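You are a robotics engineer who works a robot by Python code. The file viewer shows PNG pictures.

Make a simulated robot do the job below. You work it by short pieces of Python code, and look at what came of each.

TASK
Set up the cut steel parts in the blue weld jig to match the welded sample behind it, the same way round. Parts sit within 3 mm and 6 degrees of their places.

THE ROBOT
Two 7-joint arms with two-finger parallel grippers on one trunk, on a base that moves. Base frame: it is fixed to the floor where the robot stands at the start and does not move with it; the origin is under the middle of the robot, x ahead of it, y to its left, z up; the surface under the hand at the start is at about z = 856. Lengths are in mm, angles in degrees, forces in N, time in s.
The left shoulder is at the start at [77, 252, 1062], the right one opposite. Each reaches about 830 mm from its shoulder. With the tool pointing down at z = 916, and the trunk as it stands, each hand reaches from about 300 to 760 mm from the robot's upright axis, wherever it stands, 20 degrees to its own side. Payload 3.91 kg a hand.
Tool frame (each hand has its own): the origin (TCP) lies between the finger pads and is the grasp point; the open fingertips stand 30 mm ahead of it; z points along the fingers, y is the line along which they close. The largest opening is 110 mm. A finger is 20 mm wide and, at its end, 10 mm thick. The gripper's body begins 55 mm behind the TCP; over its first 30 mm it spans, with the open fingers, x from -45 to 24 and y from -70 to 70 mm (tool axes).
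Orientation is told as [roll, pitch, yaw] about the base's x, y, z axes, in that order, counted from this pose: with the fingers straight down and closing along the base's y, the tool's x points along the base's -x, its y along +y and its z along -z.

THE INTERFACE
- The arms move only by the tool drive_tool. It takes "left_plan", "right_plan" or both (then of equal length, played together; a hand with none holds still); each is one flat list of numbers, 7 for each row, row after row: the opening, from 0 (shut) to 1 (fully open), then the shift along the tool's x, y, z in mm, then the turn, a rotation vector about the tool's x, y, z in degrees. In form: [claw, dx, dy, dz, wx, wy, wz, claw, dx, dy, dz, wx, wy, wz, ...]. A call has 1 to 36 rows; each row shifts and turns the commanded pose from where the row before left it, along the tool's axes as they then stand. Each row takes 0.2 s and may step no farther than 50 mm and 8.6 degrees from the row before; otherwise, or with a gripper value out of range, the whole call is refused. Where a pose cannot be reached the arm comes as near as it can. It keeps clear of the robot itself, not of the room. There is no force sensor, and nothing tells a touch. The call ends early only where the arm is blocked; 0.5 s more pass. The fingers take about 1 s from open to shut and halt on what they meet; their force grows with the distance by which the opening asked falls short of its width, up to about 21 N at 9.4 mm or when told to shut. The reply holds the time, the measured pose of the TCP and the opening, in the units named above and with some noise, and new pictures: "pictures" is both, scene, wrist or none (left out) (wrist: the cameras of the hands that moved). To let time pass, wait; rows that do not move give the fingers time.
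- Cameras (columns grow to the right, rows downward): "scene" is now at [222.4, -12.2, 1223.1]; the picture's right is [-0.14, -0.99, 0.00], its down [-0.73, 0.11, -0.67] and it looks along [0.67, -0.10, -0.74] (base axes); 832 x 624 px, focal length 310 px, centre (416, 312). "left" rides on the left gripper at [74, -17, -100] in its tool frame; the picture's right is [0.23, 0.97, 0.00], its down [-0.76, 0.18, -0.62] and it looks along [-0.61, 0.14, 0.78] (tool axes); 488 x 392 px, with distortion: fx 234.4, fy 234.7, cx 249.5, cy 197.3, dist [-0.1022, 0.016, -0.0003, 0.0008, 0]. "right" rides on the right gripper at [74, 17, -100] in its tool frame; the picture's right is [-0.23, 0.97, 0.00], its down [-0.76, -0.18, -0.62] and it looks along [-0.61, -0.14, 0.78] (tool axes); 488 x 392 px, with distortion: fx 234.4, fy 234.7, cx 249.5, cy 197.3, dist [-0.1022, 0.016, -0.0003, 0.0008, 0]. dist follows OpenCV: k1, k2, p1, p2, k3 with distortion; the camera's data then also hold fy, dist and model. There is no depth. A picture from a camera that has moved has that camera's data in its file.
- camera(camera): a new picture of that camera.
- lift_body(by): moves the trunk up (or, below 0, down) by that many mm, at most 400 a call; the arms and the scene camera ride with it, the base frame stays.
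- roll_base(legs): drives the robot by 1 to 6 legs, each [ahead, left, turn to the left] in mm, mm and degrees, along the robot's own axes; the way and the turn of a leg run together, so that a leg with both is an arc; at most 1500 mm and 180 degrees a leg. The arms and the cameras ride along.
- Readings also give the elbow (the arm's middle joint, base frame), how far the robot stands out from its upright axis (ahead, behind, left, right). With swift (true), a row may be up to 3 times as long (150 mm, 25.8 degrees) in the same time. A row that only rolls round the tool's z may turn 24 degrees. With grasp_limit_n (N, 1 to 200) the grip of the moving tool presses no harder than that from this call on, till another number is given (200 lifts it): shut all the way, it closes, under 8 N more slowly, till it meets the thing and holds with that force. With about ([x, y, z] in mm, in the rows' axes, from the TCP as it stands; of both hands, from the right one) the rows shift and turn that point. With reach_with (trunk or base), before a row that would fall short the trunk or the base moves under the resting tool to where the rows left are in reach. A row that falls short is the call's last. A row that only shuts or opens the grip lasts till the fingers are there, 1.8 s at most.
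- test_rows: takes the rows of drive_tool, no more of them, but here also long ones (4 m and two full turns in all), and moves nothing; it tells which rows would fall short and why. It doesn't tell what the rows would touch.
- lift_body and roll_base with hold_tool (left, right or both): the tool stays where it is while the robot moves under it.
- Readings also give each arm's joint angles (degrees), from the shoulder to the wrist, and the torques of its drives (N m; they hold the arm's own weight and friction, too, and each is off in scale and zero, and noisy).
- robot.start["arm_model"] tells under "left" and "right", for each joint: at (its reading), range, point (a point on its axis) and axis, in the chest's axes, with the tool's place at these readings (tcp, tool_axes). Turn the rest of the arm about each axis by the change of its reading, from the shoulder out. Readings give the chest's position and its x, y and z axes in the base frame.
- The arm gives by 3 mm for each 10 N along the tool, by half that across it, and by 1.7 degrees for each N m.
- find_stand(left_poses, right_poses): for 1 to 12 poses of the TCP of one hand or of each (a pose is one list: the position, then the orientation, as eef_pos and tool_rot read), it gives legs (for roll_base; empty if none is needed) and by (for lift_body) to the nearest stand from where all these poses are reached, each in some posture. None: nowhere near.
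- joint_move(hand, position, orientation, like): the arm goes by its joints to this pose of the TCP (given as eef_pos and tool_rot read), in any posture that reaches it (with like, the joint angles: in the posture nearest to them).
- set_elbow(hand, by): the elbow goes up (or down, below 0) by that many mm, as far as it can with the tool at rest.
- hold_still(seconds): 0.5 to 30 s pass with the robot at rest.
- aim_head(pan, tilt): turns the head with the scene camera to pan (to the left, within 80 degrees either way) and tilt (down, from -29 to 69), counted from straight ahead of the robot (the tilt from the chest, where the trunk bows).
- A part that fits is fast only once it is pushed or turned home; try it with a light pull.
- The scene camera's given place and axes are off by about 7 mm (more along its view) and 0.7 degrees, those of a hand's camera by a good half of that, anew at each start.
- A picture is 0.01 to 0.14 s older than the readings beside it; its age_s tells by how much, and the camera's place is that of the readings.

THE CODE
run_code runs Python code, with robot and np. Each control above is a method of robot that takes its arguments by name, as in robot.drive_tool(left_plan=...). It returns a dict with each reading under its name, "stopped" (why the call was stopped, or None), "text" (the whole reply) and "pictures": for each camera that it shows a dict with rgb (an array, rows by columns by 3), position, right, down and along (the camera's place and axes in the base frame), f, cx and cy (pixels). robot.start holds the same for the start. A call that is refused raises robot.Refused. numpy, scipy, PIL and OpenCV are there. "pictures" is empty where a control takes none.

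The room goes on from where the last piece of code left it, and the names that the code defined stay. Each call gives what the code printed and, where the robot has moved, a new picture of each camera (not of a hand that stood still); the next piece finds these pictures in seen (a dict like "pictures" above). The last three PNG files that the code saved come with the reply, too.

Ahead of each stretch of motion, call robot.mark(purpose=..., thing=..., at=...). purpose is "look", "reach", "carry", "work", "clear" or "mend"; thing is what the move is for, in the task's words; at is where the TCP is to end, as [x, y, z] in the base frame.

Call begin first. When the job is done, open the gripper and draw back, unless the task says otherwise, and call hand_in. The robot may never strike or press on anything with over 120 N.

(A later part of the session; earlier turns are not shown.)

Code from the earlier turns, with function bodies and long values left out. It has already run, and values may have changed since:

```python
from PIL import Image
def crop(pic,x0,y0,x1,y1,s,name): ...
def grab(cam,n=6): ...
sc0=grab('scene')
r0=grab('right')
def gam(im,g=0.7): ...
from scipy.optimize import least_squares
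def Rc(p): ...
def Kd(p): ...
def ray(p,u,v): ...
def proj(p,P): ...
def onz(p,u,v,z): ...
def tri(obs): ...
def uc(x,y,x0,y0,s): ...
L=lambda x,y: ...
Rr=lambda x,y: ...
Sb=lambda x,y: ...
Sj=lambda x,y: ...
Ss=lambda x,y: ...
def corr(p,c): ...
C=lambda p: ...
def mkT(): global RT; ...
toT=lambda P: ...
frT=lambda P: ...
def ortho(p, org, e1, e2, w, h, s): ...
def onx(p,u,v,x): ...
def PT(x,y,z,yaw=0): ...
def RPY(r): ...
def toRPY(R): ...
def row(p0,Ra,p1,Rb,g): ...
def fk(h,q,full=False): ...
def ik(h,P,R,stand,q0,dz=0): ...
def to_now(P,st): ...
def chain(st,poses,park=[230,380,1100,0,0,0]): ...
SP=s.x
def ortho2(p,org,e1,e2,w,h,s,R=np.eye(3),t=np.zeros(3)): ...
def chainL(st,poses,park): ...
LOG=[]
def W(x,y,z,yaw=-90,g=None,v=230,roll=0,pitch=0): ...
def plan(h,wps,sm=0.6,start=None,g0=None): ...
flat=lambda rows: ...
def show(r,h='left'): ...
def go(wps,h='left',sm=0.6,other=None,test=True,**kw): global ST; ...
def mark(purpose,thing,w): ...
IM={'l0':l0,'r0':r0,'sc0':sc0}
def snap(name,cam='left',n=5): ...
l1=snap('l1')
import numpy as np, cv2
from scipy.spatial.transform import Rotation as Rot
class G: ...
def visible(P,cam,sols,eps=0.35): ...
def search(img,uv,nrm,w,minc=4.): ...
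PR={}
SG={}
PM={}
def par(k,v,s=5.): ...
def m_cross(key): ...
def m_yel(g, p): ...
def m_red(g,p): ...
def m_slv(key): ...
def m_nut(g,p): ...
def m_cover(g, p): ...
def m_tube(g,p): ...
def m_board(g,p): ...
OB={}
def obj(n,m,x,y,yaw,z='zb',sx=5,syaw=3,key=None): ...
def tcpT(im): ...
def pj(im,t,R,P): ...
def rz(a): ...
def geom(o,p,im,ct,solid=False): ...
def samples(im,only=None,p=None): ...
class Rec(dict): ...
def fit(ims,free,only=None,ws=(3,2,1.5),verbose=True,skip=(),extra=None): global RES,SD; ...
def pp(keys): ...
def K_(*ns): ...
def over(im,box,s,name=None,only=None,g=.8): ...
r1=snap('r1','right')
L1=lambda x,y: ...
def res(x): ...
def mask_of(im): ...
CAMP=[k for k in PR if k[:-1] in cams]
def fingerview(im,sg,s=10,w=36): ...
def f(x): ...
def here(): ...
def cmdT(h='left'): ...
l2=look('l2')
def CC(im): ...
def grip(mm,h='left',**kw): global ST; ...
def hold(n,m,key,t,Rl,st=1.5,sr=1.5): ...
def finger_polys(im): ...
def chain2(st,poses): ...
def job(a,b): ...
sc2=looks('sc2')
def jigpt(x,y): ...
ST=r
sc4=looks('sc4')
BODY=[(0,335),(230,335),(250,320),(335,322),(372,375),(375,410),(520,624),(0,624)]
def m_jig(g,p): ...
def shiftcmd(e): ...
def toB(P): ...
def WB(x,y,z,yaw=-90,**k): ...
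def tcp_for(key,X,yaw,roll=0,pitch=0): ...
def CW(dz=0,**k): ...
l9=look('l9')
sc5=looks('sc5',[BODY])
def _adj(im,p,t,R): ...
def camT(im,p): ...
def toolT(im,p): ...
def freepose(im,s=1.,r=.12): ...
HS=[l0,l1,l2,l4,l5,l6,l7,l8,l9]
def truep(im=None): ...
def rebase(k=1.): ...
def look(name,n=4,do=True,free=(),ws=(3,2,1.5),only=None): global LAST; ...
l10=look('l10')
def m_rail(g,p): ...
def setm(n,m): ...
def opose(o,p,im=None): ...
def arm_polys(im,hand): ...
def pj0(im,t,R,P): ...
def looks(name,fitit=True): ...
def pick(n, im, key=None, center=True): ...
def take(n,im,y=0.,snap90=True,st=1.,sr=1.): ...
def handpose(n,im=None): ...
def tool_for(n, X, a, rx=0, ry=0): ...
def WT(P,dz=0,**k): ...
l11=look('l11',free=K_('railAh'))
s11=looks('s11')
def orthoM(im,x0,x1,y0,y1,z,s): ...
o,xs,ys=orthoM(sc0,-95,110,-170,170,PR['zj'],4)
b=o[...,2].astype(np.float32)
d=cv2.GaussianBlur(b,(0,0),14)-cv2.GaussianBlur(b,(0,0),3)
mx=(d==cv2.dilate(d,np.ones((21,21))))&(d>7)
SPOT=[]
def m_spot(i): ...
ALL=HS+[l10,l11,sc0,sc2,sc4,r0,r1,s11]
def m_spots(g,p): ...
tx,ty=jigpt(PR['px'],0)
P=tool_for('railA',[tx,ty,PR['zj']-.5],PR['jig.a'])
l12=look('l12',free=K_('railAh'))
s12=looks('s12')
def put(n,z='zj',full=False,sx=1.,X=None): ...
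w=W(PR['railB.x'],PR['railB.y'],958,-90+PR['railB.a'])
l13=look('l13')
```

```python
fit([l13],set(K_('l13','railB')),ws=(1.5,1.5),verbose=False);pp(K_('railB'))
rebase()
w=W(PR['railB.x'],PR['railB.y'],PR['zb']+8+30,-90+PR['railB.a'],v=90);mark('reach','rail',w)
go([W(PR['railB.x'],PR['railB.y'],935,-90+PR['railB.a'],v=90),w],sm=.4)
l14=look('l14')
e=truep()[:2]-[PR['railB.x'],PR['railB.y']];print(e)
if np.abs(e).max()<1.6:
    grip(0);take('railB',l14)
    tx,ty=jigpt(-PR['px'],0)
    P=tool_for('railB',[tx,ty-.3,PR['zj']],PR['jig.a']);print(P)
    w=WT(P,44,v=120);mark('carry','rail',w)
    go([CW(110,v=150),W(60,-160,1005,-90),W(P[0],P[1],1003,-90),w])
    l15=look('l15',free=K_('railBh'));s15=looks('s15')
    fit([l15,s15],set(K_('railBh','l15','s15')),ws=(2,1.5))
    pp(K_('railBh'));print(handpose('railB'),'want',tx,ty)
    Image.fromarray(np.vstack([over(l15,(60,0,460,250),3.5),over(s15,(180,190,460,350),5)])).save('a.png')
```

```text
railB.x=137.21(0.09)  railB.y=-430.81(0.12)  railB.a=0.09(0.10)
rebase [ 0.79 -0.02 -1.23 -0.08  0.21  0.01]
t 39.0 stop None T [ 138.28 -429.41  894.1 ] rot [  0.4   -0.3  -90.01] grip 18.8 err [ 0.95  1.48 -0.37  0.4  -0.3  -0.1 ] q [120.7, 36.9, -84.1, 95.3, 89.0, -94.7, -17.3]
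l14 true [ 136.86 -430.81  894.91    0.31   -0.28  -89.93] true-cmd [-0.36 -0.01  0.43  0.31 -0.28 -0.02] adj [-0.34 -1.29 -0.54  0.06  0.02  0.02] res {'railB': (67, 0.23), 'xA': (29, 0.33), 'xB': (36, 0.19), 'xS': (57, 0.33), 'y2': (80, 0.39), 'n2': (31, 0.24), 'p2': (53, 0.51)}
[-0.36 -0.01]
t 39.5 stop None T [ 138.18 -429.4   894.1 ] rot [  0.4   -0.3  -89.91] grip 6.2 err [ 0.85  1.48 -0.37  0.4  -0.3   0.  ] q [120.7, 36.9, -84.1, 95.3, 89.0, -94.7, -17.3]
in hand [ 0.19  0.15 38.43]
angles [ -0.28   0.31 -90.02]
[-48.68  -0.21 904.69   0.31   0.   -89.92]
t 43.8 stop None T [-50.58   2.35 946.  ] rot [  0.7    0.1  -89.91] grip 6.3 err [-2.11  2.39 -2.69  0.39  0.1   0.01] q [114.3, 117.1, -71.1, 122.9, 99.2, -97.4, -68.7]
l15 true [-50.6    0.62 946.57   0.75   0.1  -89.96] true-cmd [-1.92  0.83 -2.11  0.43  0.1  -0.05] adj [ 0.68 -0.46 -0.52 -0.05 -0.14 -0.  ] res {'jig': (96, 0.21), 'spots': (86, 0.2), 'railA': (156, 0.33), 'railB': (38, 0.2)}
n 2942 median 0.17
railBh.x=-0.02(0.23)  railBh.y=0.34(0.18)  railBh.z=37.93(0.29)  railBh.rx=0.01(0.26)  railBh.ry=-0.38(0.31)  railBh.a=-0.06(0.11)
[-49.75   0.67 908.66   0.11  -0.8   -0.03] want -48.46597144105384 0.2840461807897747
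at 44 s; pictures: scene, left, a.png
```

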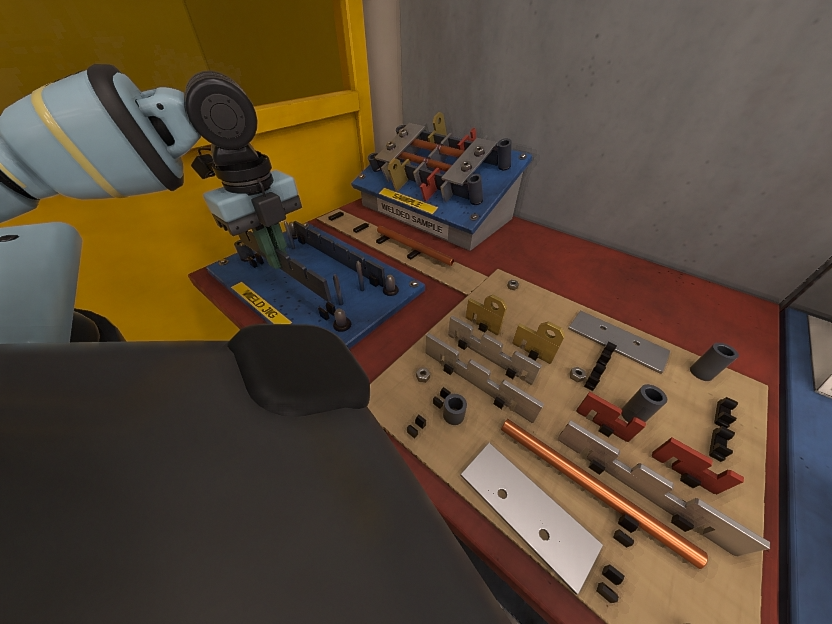

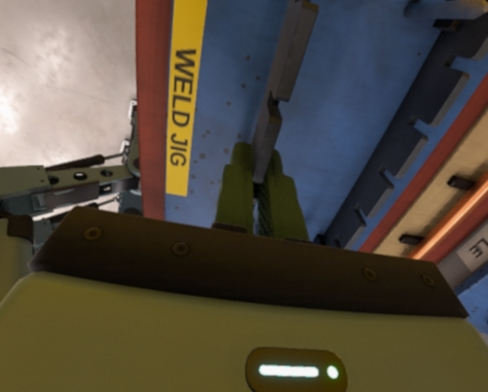

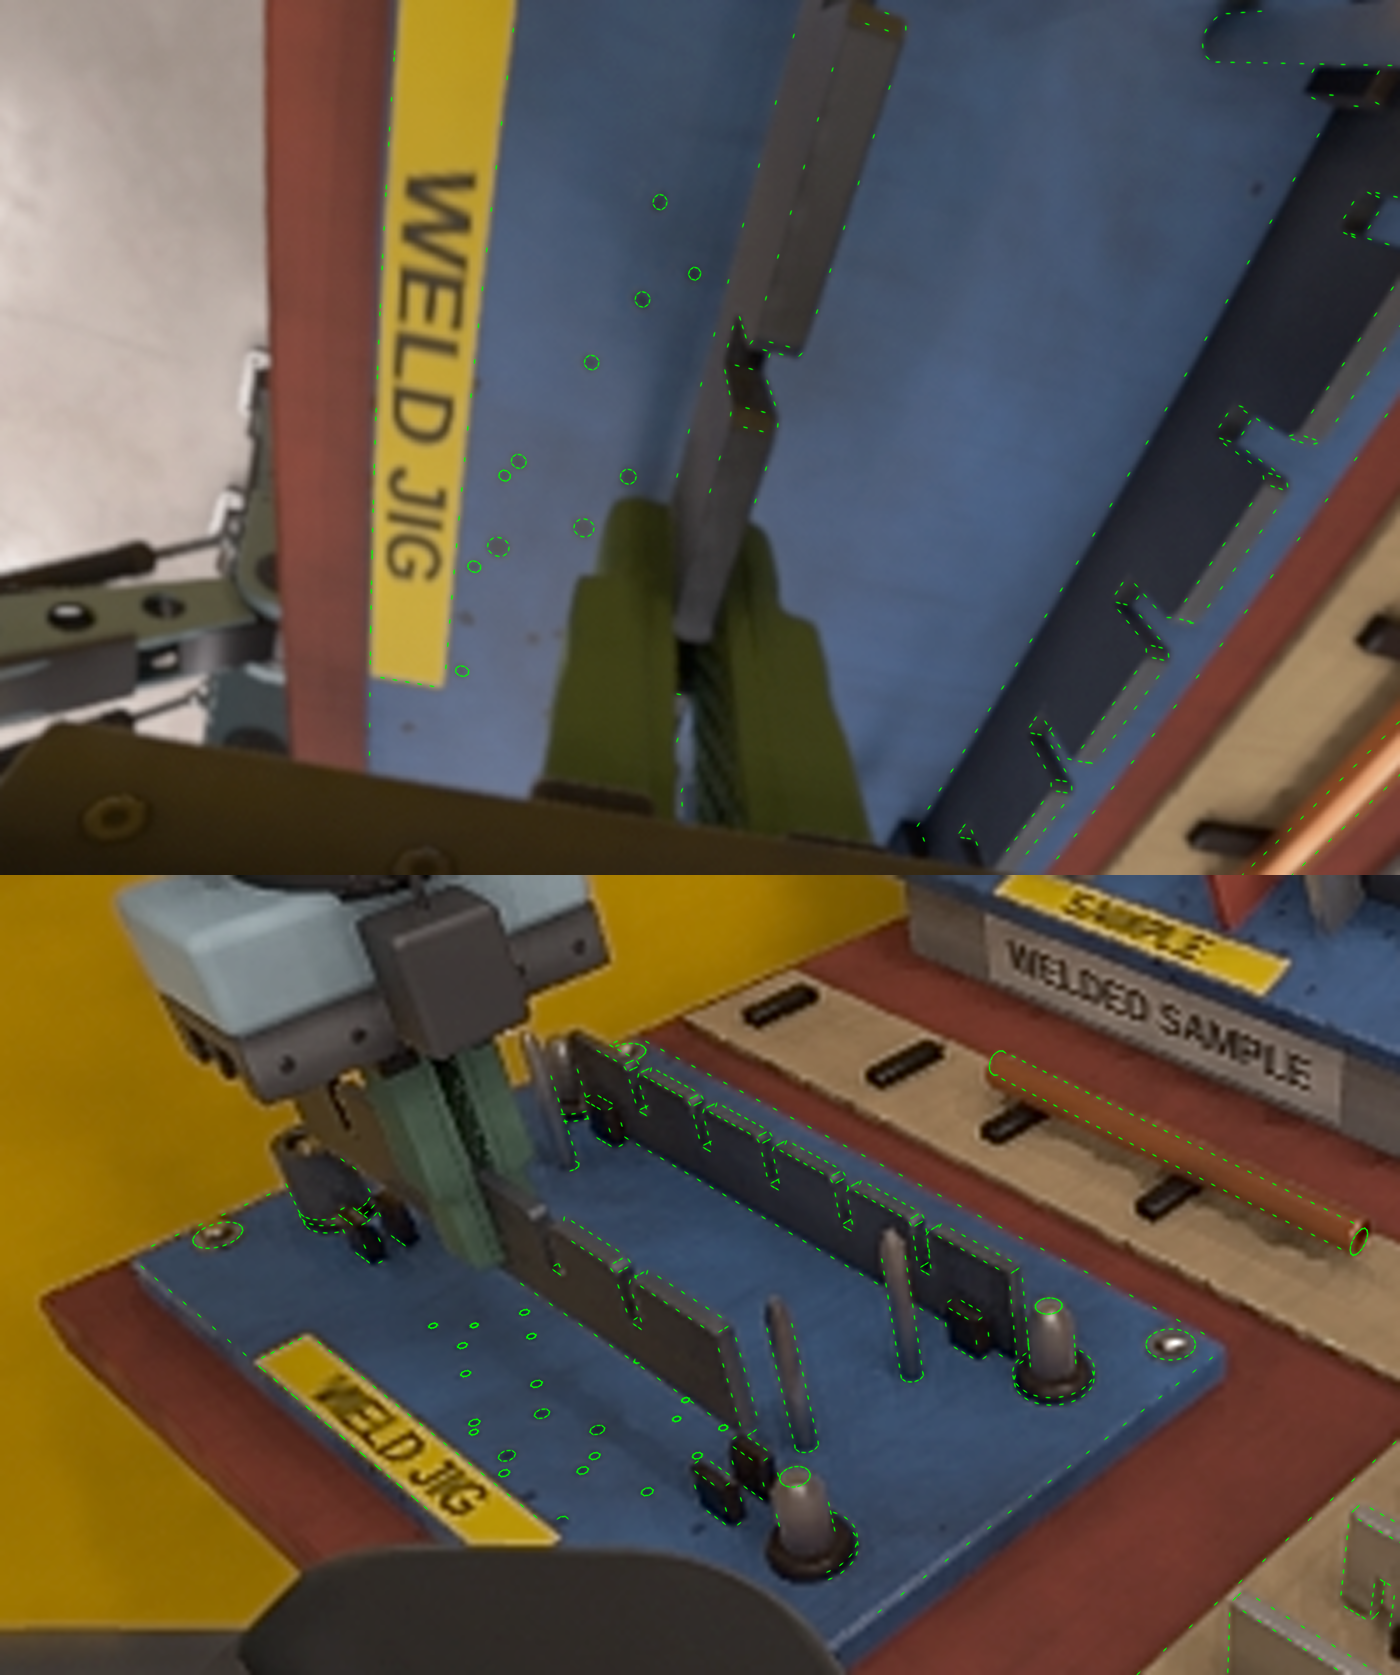

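```python
pp(K_('s1j'));print(jigpt(-PR['px'],PR['py']))
rebase()
P=tool_for('railB',[tx,ty-.2,PR['zj']-.5],PR['jig.a']);print(P,cmdT())
P1=P+[0,-.7,0,0,0,0]
w=WT(P,v=30);mark('carry','rail',w)
go([WT(P1,38,v=15),WT(P1,26,v=30),WT(P,12,v=35),w],sm=.4)
l16=look('l16',free=K_('railBh'));s16=looks('s16')
fit([l16,s16],set(K_('railBh','l16','s16')),ws=(2,1.5))
pp(K_('railBh'));print(handpose('railB'),'want',tx,ty,PR['zj'],ST['left_joint torques'],LOG[-2]['left_joint torques'])
Image.fromarray(over(s16,(200,200,420,350),6)).save('a.png')
```

```text
s1j.x=-49.40(0.00)  s1j.y=144.98(0.00)  s1j.a=-0.01(0.00)
[-48.68 145.24]
rebase [-1.9   0.83 -2.1   0.42  0.1  -0.05]
[-48.76   0.11 903.68  -0.07  -0.01 -89.85] [-50.58   0.63 946.58   0.74   0.1  -89.96]
t 46.1 stop None T [-48.51   0.67 904.1 ] rot [ -0.2   -0.3  -89.91] grip 6.3 err [ 0.2   0.58  0.42 -0.13 -0.29 -0.06] q [111.6, 117.2, -77.5, 123.3, 96.1, -90.0, -68.9]
l16 true [-48.11  -0.12 904.51  -0.34  -0.22 -89.95] true-cmd [ 0.65 -0.23  0.82 -0.28 -0.22 -0.1 ] adj [ 0.88 -1.5   0.5   0.08  0.06 -0.02] res {'jig': (55, 0.21), 'spots': (67, 0.25), 'railA': (85, 0.21)}
n 2541 median 0.17
railBh.x=0.26(0.30)  railBh.y=0.29(0.31)  railBh.z=37.88(0.35)  railBh.rx=0.25(0.33)  railBh.ry=-0.36(0.53)  railBh.a=-0.02(0.14)
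[-48.04  -0.   866.63   0.02   0.29   0.03] want -48.46597144105384 0.2840461807897747 866.2534929814982 [1.44, 3.32, 9.2, -0.77, -0.29, 0.15, 0.08] [1.14, 2.92, 8.77, -1.16, -0.04, 0.04, 0.05]
at 46 s; pictures: scene, left, a.png
```

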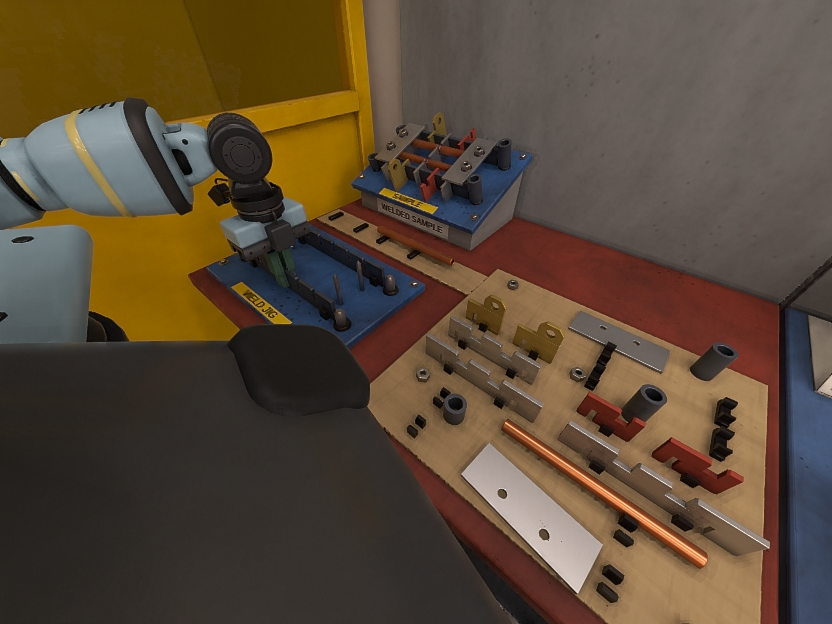

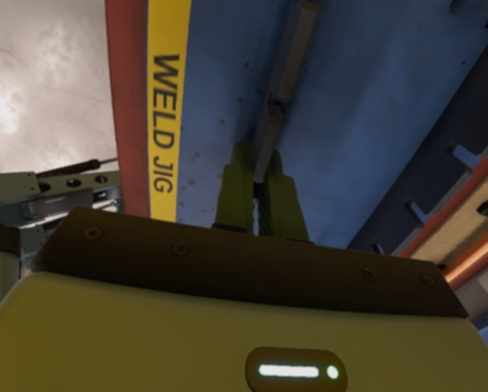

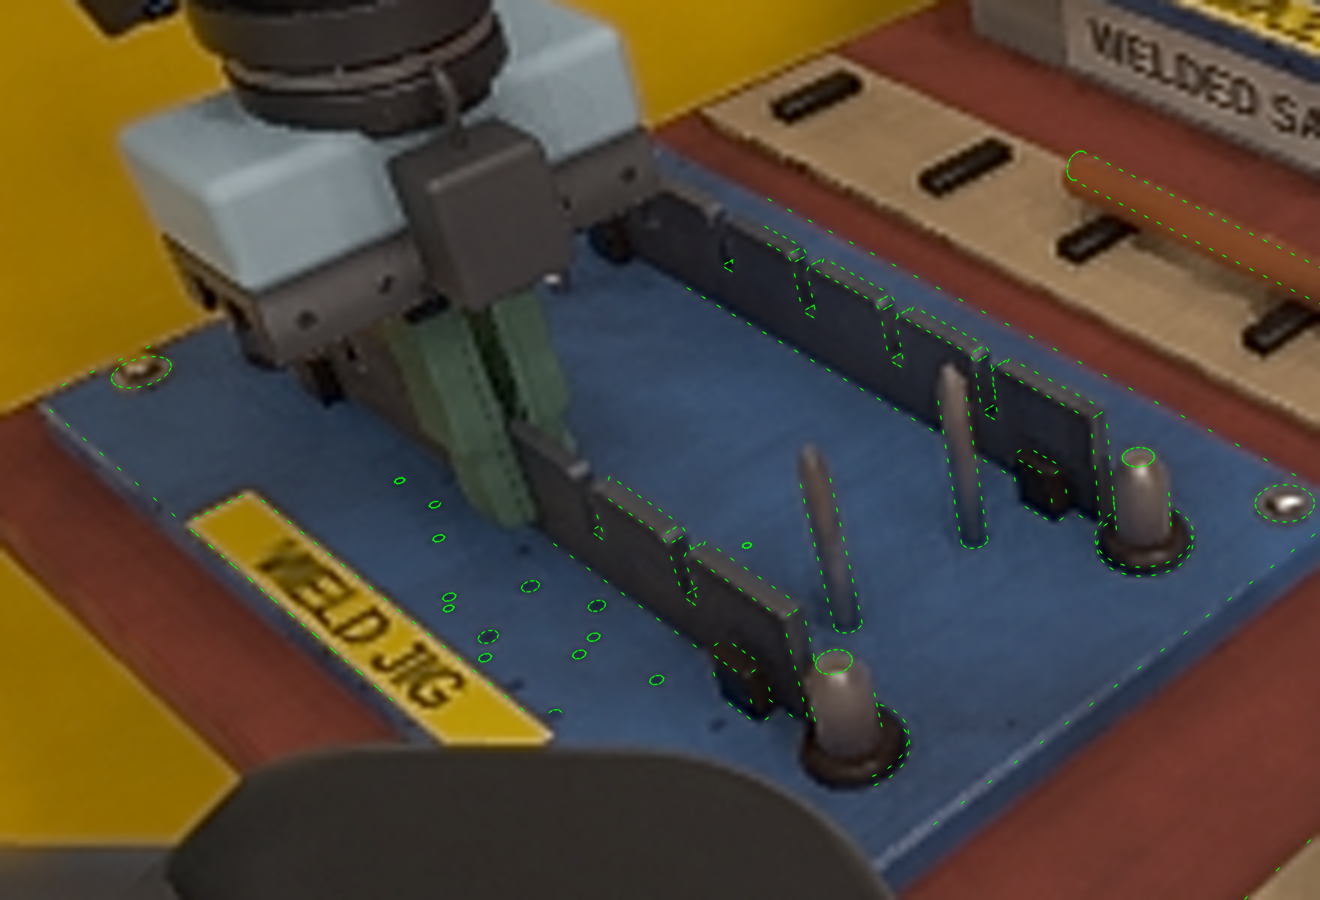

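```python
_op2=opose
def opose(o,p,im=None):
    if o['kind']!='samp': return _op2(o,p,im)
    k=o['key'];R=Rot.from_euler('xyz',[p['S.rx'],p['S.ry'],p['S.a']],degrees=True).as_matrix();t=np.array([p['S.x'],p['S.y'],p['S.z']])
    return t+R@[p[k+'.x'],p[k+'.y'],p[k+'.z']],R@rz(p[k+'.a'])
SO={}
def sobj(n,m,x,y,z,a,sa=1,sx=2):
    SO[n]=dict(m=m,key=n,kind='samp')
    for k,v,s_ in(('x',x,sx),('y',y,sx),('z',z,sx),('a',a,sa)): par(f'{n}.{k}',v,s_)
def m_splate(g,p):
    g.prism_z([(p['sx0'],-p['jy']),(p['sx1'],-p['jy']),(p['sx1'],p['jy']),(p['sx0'],p['jy'])],-14,0,[24,30],'j',bottom=False,vert=0)
    g.prism_z([(p['slx0'],-p['ly']),(p['slx1'],-p['ly']),(p['slx1'],p['ly']),(p['slx0'],p['ly'])],0,0,[5,20],'lab',bottom=False,vert=0,solid=False)
    for a in(1,-1):
        for b in(1,-1): g.circle((a*p['bx'],b*p['by'],1.5),p['bR'],18,'bolt')
for k,v in(('sx0',PR['jx0']),('sx1',PR['jx1']),('slx0',PR['lx0']),('slx1',PR['lx1'])): par(k,v,1)
sobj('Splate',m_splate,0,0,0,0,.001,.001)
sobj('SrF',m_rail,-55,0,0,0);sobj('SrB',m_rail,55,0,0,0)
sobj('SxL',m_cross('xL'),0,85,0,90);sobj('SxM',m_cross('xS'),0,0,0,90);sobj('SxR',m_cross('xL'),0,-85,0,90)
sobj('SyF',m_yel,-55,42.5,0,-90);sobj('SyB',m_yel,55,42.5,0,90);sobj('ShF',m_red,-55,-42.5,0,-90);sobj('ShB',m_red,55,-42.5,0,90)
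PR['tR']=PM['tR']=7;SG['tR']=.3
sobj('StF',m_tube,-24,0,24,0);sobj('StB',m_tube,24,0,24,0)
sobj('SpL',m_cover,0,104.6,40,-90);sobj('SpR',m_cover,0,-104.6,40,90)
for n,a,b in(('FL',-1,1),('BL',1,1),('FR',-1,-1),('BR',1,-1)):
    sobj('Sn'+n,m_nut,24*a,104.6*b,44,0,20);sobj('Ss'+n,m_slv('sH1' if b>0 else 'sH2'),55*a,145*b,6,0)
# first guess of the sample's pose from hand-picked points in two pictures
sp={'FLb':((146,722),(-94.7,165,4)),'FRb':((1155,607),(-94.7,-165,4)),'BRb':((1104,238),(94.7,-165,4)),'FL':((95,807),(-123.4,179.5,0)),'FR':((1206,679),(-123.4,-179.5,0)),'BR':((1141,215),(108.7,-179.5,0)),
'lFL':((420,765),(-123.2,80,0)),'lFR':((917,700),(-123.2,-80,0)),'lBR':((914,657),(-102.4,-80,0)),'lBL':((424,717),(-102.4,80,0)),'s1':((1052,415),(-55,-145,55)),'s2':((1025,185),(55,-145,55)),'s3':((143,552),(-55,145,33.5))}
def f(x):
    R=Rot.from_euler('xyz',x[3:6],degrees=True).as_matrix();ct,cR=camT(sc0,PR)
    return (pj(sc0,ct,cR,np.array([P for uv,P in sp.values()])@R.T+x[:3])-np.array([Ss(*uv)[1:] for uv,P in sp.values()])).ravel()
s=least_squares(f,SP);print(s.x,s.fun.reshape(-1,2).T)
for k,v in zip(('x','y','z','rx','ry','a'),s.x): par('S.'+k,v,5 if len(k)==1 and k!='a' else 2)
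def withS(im):
    q=dict(im);q['obs']=SO;return q
SI=[withS(sc0),withS(s12),withS(s16)]
fit(SI,set(K_('S')),ws=(3,2));fit(SI,set(K_('S',*SO)),ws=(2,1.5,1.5))
pp(K_('S'))
for n in SO: pp(K_(n))
Image.fromarray(np.vstack([over(SI[0],(100,105,340,265),6),over(SI[2],(340,100,540,250),7.2)])).save('a.png')
```

```text
[374.5   -0.2  960.3   -0.26 -21.96  -0.4 ] [[-1.16 -0.35  0.37 -1.08 -0.31 -0.01  0.36  0.11  0.14  0.31 -0.25  0.4   1.52]
 [-0.31 -0.37 -1.15 -0.19 -1.51 -0.24  0.09  1.12  0.12 -0.51  0.66  0.96  1.06]]
n 4460 median 0.27
n 4434 median 0.21
S.x=374.40(0.33)  S.y=0.05(0.20)  S.z=960.07(0.19)  S.rx=0.07(0.06)  S.ry=-21.79(0.08)  S.a=0.01(0.08)
Splate.x=0.00(0.00)  Splate.y=-0.00(0.00)  Splate.z=-0.00(0.00)  Splate.a=-0.00(0.00)
SrF.x=-55.99(0.56)  SrF.y=1.16(0.44)  SrF.z=1.42(0.59)  SrF.a=0.27(0.17)
SrB.x=53.69(0.71)  SrB.y=-0.32(0.50)  SrB.z=1.40(0.61)  SrB.a=0.31(0.20)
SxL.x=-0.33(0.74)  SxL.y=85.50(0.67)  SxL.z=0.34(0.79)  SxL.a=90.21(0.23)
SxM.x=-1.00(0.53)  SxM.y=0.37(0.41)  SxM.z=0.64(0.50)  SxM.a=90.27(0.21)
SxR.x=0.00(0.64)  SxR.y=-84.05(0.54)  SxR.z=0.44(0.71)  SxR.a=90.15(0.29)
SyF.x=-55.27(0.49)  SyF.y=42.93(0.44)  SyF.z=0.07(0.52)  SyF.a=-89.70(0.41)
SyB.x=54.40(0.65)  SyB.y=42.88(0.47)  SyB.z=0.47(0.55)  SyB.a=89.92(0.44)
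ShF.x=-55.21(0.49)  ShF.y=-41.93(0.39)  ShF.z=0.22(0.55)  ShF.a=-89.76(0.40)
ShB.x=54.57(0.73)  ShB.y=-41.77(0.44)  ShB.z=0.43(0.61)  ShB.a=89.87(0.44)
StF.x=-23.85(1.43)  StF.y=0.00(2.00)  StF.z=25.29(1.35)  StF.a=0.20(0.29)
StB.x=23.97(1.51)  StB.y=-0.00(2.00)  StB.z=25.27(1.30)  StB.a=0.70(0.34)
SpL.x=-0.54(0.73)  SpL.y=104.84(0.54)  SpL.z=40.93(0.66)  SpL.a=-89.88(0.26)
SpR.x=-0.69(0.59)  SpR.y=-104.71(0.33)  SpR.z=41.37(0.54)  SpR.a=90.16(0.23)
SnFL.x=-23.74(0.83)  SnFL.y=105.25(0.77)  SnFL.z=44.20(0.76)  SnFL.a=19.06(4.86)
SsFL.x=-54.65(0.72)  SsFL.y=145.22(0.74)  SsFL.z=5.39(0.74)  SsFL.a=0.00(1.00)
SnBL.x=22.93(0.89)  SnBL.y=104.80(0.78)  SnBL.z=45.17(0.75)  SnBL.a=-14.58(4.68)
SsBL.x=54.77(0.95)  SsBL.y=144.77(0.82)  SsBL.z=6.38(0.80)  SsBL.a=-0.00(1.00)
SnFR.x=-23.48(0.81)  SnFR.y=-105.02(0.49)  SnFR.z=44.53(0.75)  SnFR.a=-8.09(4.47)
SsFR.x=-54.95(0.61)  SsFR.y=-144.30(0.36)  SsFR.z=6.47(0.63)  SsFR.a=0.00(1.00)
SnBR.x=24.27(0.90)  SnBR.y=-104.97(0.50)  SnBR.z=44.77(0.76)  SnBR.a=-14.30(4.77)
SsBR.x=54.94(0.72)  SsBR.y=-144.09(0.36)  SsBR.z=6.67(0.61)  SsBR.a=0.00(1.00)
at 46 s; pictures: none, as the robot has not moved
```

View /workdir/runs/start0/a.png

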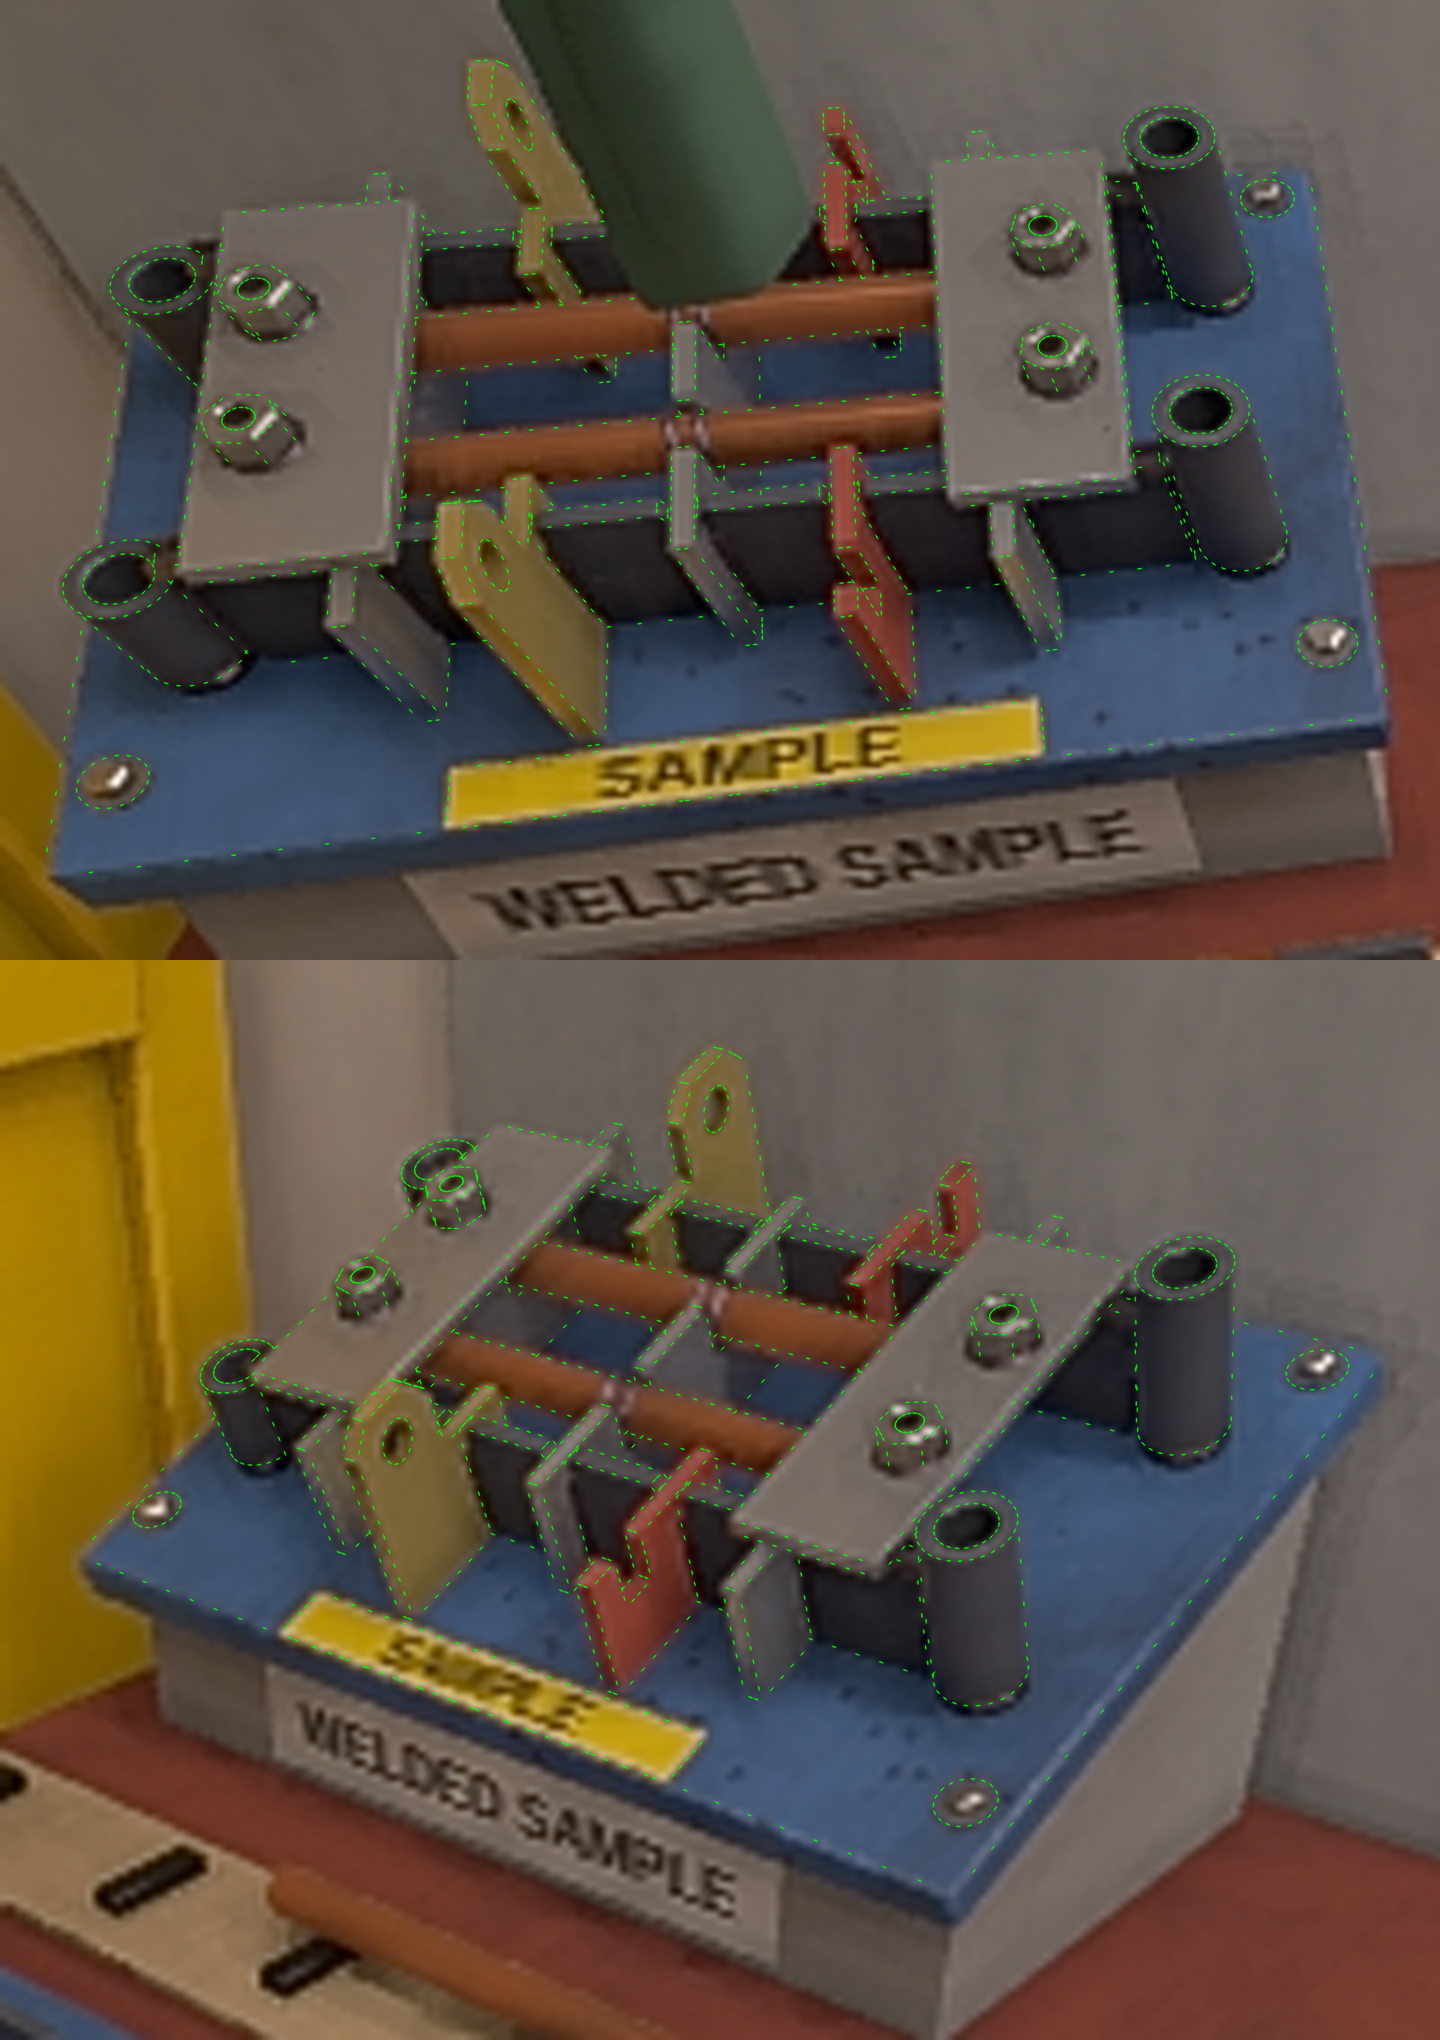

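```python
import itertools
_cnt=itertools.count()
def save(*cs):
    w=max(c.shape[1] for c in cs);Image.fromarray(np.vstack([np.pad(c,((0,0),(0,w-c.shape[1]),(0,0))) for c in cs])).save(f'v{next(_cnt)}.png')
mark('clear','rail',CW(80))
grip(20);put('railB',full=.5)
shiftcmd([0,0,1.5,0,0,0])
w=W(PR['xA.x'],PR['xA.y'],952,-90+PR['xA.a']);mark('reach','long cross plate',w)
go([CW(75,v=170),W(10,-200,985,-90),W(PR['xA.x'],PR['xA.y'],985,-90),w])
l17=look('l17',free=K_('xA'));s17=looks('s17');pp(K_('xA'))
save(over(l17,(100,0,420,240),3.5))
```

```text
t 46.7 stop None T [-47.73   1.61 904.7 ] rot [ -0.2   -0.3  -89.81] grip 19.9 err [ 0.9   1.58  1.02 -0.13 -0.29  0.04] q [111.5, 117.2, -77.6, 123.3, 96.0, -89.7, -69.0]
t 49.9 stop None T [   2.67 -358.29  952.2 ] rot [ -0.2   -0.3  -89.81] grip 19.9 err [ 0.72  1.44  0.2  -0.2  -0.3   0.14] q [121.4, 53.3, -73.5, 128.0, 99.8, -102.5, 0.2]
l17 true [   2.71 -359.59  952.53   -0.22   -0.23  -89.81] true-cmd [ 0.89  0.07  0.53 -0.22 -0.23  0.14] adj [-0.08  0.12 -1.15  0.04 -0.01 -0.01] res {'board': (32, 0.33), 'xA': (79, 0.21), 'xS': (96, 0.21), 'y1': (97, 0.35), 'y2': (100, 0.31), 's2': (75, 0.17), 'n1': (52, 0.44), 'p1': (65, 0.3), 'p2': (60, 0.36)}
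xA.x=1.86(0.00)  xA.y=-359.09(0.00)  xA.a=-0.01(0.00)
at 50 s; pictures: scene, left, v0.png
```

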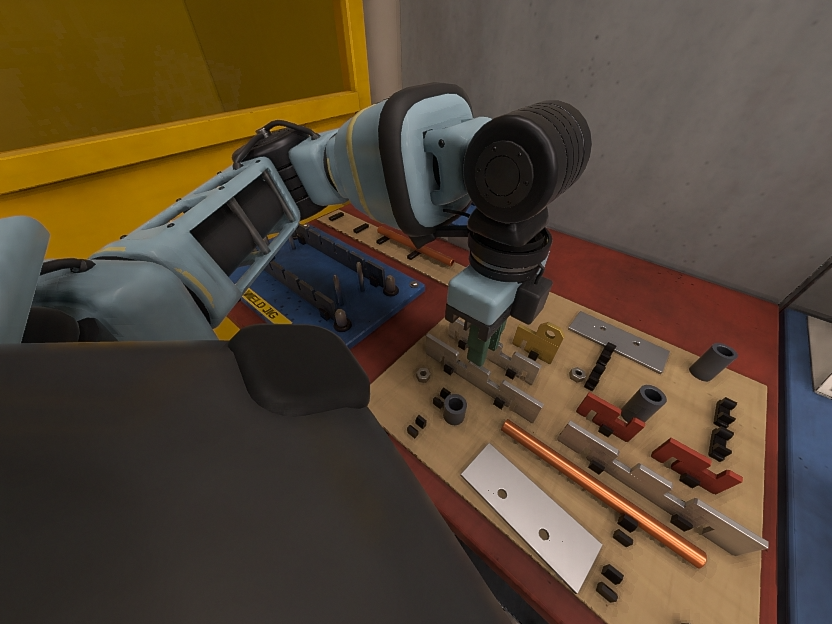

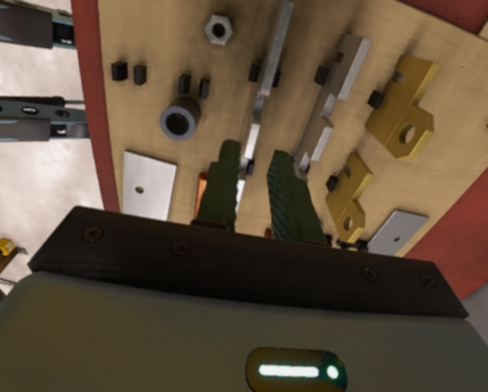

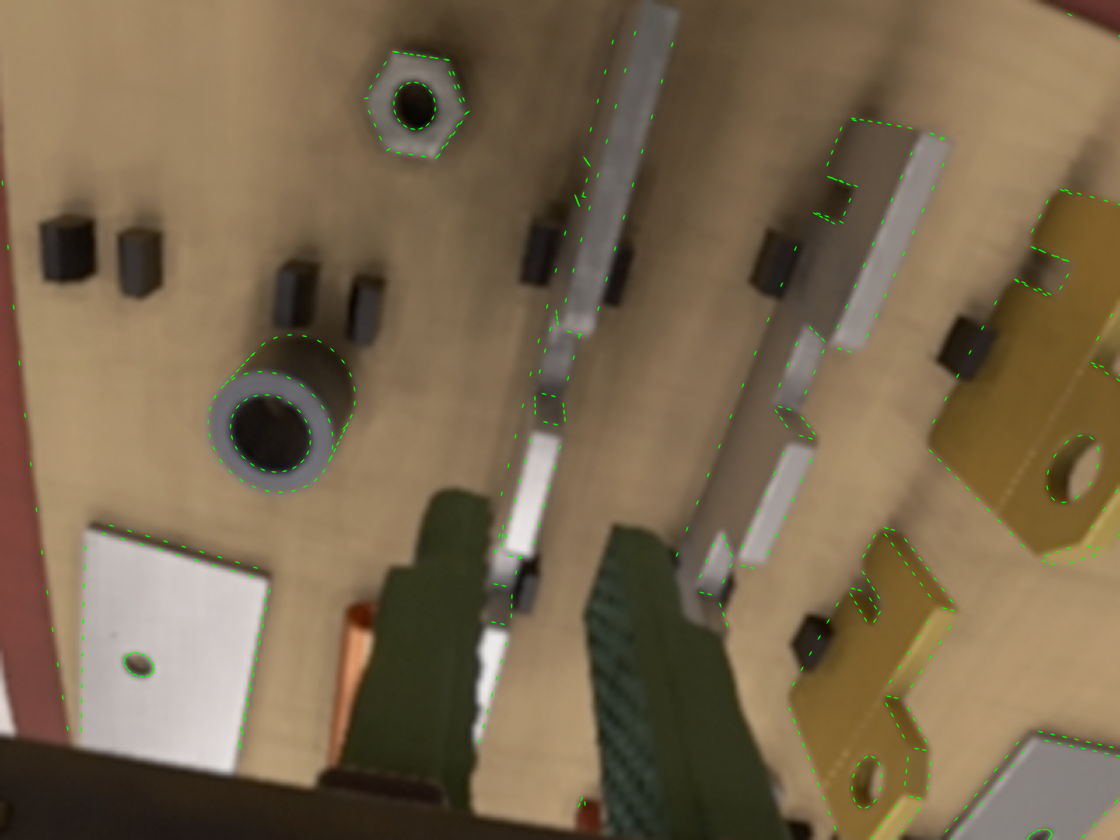

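```python
par('xc',1.5,.7);par('xsc',1,.7)
def m_cross(key):
  def f(g,p):
    L,H,s,w,d,c,cw,cd,k,j=p[key],p['H'],p['xs'],p['xsw'],p['xsd'],p['xt'],p['xtw'],p['xtd'],p['xc'],p['xsc'];t=p['th']/2
    pts=[(-L,0),(-L,H)];ns=[7,9]
    for q,n_ in((-c,6),(c,9)): pts+=[(q-cw-k,H),(q-cw,H-1.5*k),(q-cw,H-cd),(q+cw,H-cd),(q+cw,H-1.5*k),(q+cw+k,H)];ns+=[1,3,3,3,1,n_]
    pts+=[(L,H),(L,0)];ns+=[7,4]
    for q,n_ in((s,12),(-s,4)): pts+=[(q+w+j,0),(q+w,1.5*abs(j)+.2),(q+w,d),(q-w,d),(q-w,1.5*abs(j)+.2),(q-w-j,0)];ns+=[1,4,2,4,1,n_]
    g.plate(pts,ns,p['th'])
    for b in[(-L,-s-w,0,H),(s+w,L,0,H),(-s+w,s-w,0,H-cd),(-L,-c-cw,d,H-1),(c+cw,L,d,H-1),(-c+cw,c-cw,0,H-1),(-s+w,-c-cw,0,H-1),(c+cw,s-w,0,H-1),(-L,-c-cw-k,d,H),(c+cw+k,L,d,H),(-c+cw+k,c-cw-k,0,H)]: g.box_solid(-t,t,*b)
  return f
setm('xA',m_cross('xL'));setm('xB',m_cross('xL'));setm('xS',m_cross('xS'))
BO=['xA','xB','xS','y1','y2','r1','r2','s2','s3','s4','n1','n2','n3','n4','p1','p2']
PD=['th','H','xL','xS','xs','xsw','xsd','xt','xtw','xtd','xc','xsc','li','lo','ye','yH','yc','yhz','yhr','r1','r2','rH','rnd','nR','nr','nH','pL','pa','pb','pt','phr','sR','sr','sH1','sH2']
ims=[l1,l2,l9,l10,l13,l14,l17,sc0,sc2,s12]
fit(ims,set(PD+K_(*BO)+K_(*[i['name'] for i in ims])),only=BO+['board','railA','railB','jig'],ws=(2,1.5,1.2));pp(PD);pp(K_('xA','l17'))
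def approach(n,off,ztip,yaw,thing,name,zmid=25,v=90):
    X,R=opose(OB[n],PR);Q=X+R@[off[0],off[1],0];rebase()
    w=W(Q[0],Q[1],X[2]+ztip+30,yaw,v=v);mark('reach',thing,w)
    go([W(Q[0],Q[1],min(X[2]+ztip+30+zmid+12,cmdT()[2]-12),yaw,v=v),w],sm=.4)
    im=look(name);e=truep()[:3]-[Q[0],Q[1],X[2]+ztip+30];print('grasp error',e);return im,e
l18,e=approach('xA',(0,0),10,-90+PR['xA.a'],'long cross plate','l18')
def notch(rail,i):
    X,R=opose(OB[rail],PR);return X+R@[0,i*PR['rp'],0]
def cross_target(i):
    a,b=notch('railB',i),notch('railA',i);c=(a+b)/2;return np.r_[c[:2],PR['zj']],90+np.degrees(np.arctan2(b[1]-a[1],b[0]-a[0]))
if np.abs(e).max()<1.8:
    grip(0);take('xA',l18)
    X,a=cross_target(2);P=tool_for('xA',X,a);print(X,a,P)
    w=WT(P,47,v=120);mark('carry','long cross plate',w)
    go([CW(100,v=160),W(20,-130,1000,-45),WT(P,92),w])
    l19=look('l19',free=K_('xAh'));s19=looks('s19')
    fit([l19,s19],set(K_('xAh','l19','s19')),ws=(2,1.5))
    pp(K_('xAh'));print(handpose('xA'),'want',X,a)
    save(over(l19,(60,0,460,250),3.5),over(s19,(180,170,460,330),5))
```

```text
n 10160 median 0.18
th=5.95(0.03)  H=39.80(0.05)  xL=84.95(0.06)  xS=69.87(0.06)  xs=54.91(0.05)  xsw=3.60(0.04)  xsd=20.37(0.13)  xt=24.03(0.04)  xtw=8.73(0.04)  xtd=16.68(0.08)  xc=1.65(0.07)  xsc=1.33(0.14)  li=15.99(0.08)  lo=44.84(0.09)  ye=10.89(0.09)  yH=66.81(0.09)  yc=7.99(0.09)  yhz=53.58(0.12)  yhr=6.48(0.07)  r1=20.72(0.18)  r2=33.13(0.16)  rH=40.16(0.15)  rnd=16.28(0.27)  nR=9.74(0.05)  nr=4.18(0.05)  nH=9.72(0.09)  pL=66.11(0.07)  pa=16.98(0.11)  pb=33.10(0.10)  pt=4.85(0.09)  phr=4.23(0.06)  sR=13.36(0.04)  sr=8.49(0.06)  sH1=27.92(0.11)  sH2=49.74(0.18)
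xA.x=1.80(0.06)  xA.y=-359.61(0.06)  xA.a=0.02(0.04)  l17.x=-0.08(0.08)  l17.y=0.16(0.09)  l17.z=-0.83(0.09)  l17.rx=0.06(0.04)  l17.ry=0.07(0.03)  l17.a=-0.03(0.02)
rebase [ 0.88  0.12  0.85 -0.29 -0.21  0.12]
t 51.5 stop None T [   2.77 -358.19  896.2 ] rot [  0.2    0.   -90.01] grip 19.9 err [ 0.86  1.49 -0.27  0.2   0.   -0.03] q [114.7, 54.0, -77.0, 129.9, 90.9, -98.1, -0.2]
l18 true [   2.04 -360.72  896.51    0.08   -0.03  -89.9 ] true-cmd [ 0.24 -1.11  0.04  0.08 -0.03  0.09] adj [-0.44  0.23  0.39  0.04  0.   -0.01] res {'xA': (79, 0.31), 'xS': (94, 0.24), 'y1': (66, 0.22), 'y2': (51, 0.2), 's2': (74, 0.25), 'n1': (50, 0.45)}
grasp error [ 0.24 -1.11  0.04]
t 52.3 stop None T [   2.89 -358.    896.3 ] rot [  0.1    0.   -90.01] grip 5.7 err [ 0.96  1.69 -0.17  0.1   0.   -0.03] q [114.7, 54.1, -77.0, 129.9, 90.9, -98.1, -0.2]
in hand [ 1.13 -0.3  40.04]
angles [ -0.03   0.08 -89.91]
[  6.88  85.45 866.25] 90.41877542833285 [  8.02  85.4  906.29   0.08   0.     0.42]
t 56.8 stop None T [ 10.54  87.12 952.5 ] rot [-0.1  -0.3   0.29] grip 5.7 err [ 2.37  1.92 -0.79 -0.18 -0.3  -0.13] q [112.3, 108.4, -69.7, 98.8, 94.9, -99.9, 6.1]
l19 true [ 10.85  86.24 951.88  -0.06  -0.19   0.29] true-cmd [ 2.83  0.84 -1.42 -0.14 -0.19 -0.13] adj [ 1.6   0.28  0.67  0.12 -0.07 -0.01] res {'jig': (147, 0.34), 's1': (53, 0.47), 'spots': (55, 0.22), 'railA': (142, 0.37), 'railB': (112, 0.38), 'xA': (51, 0.1)}
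n 3201 median 0.21
xAh.x=1.00(0.14)  xAh.y=0.30(0.17)  xAh.z=40.80(0.26)  xAh.rx=-0.12(0.19)  xAh.ry=-0.04(0.19)  xAh.a=-0.10(0.14)
[  9.98  86.48 911.06  -0.32   0.1   90.2 ] want [  6.88  85.45 866.25] 90.41877542833285
at 57 s; pictures: scene, left, v1.png
```

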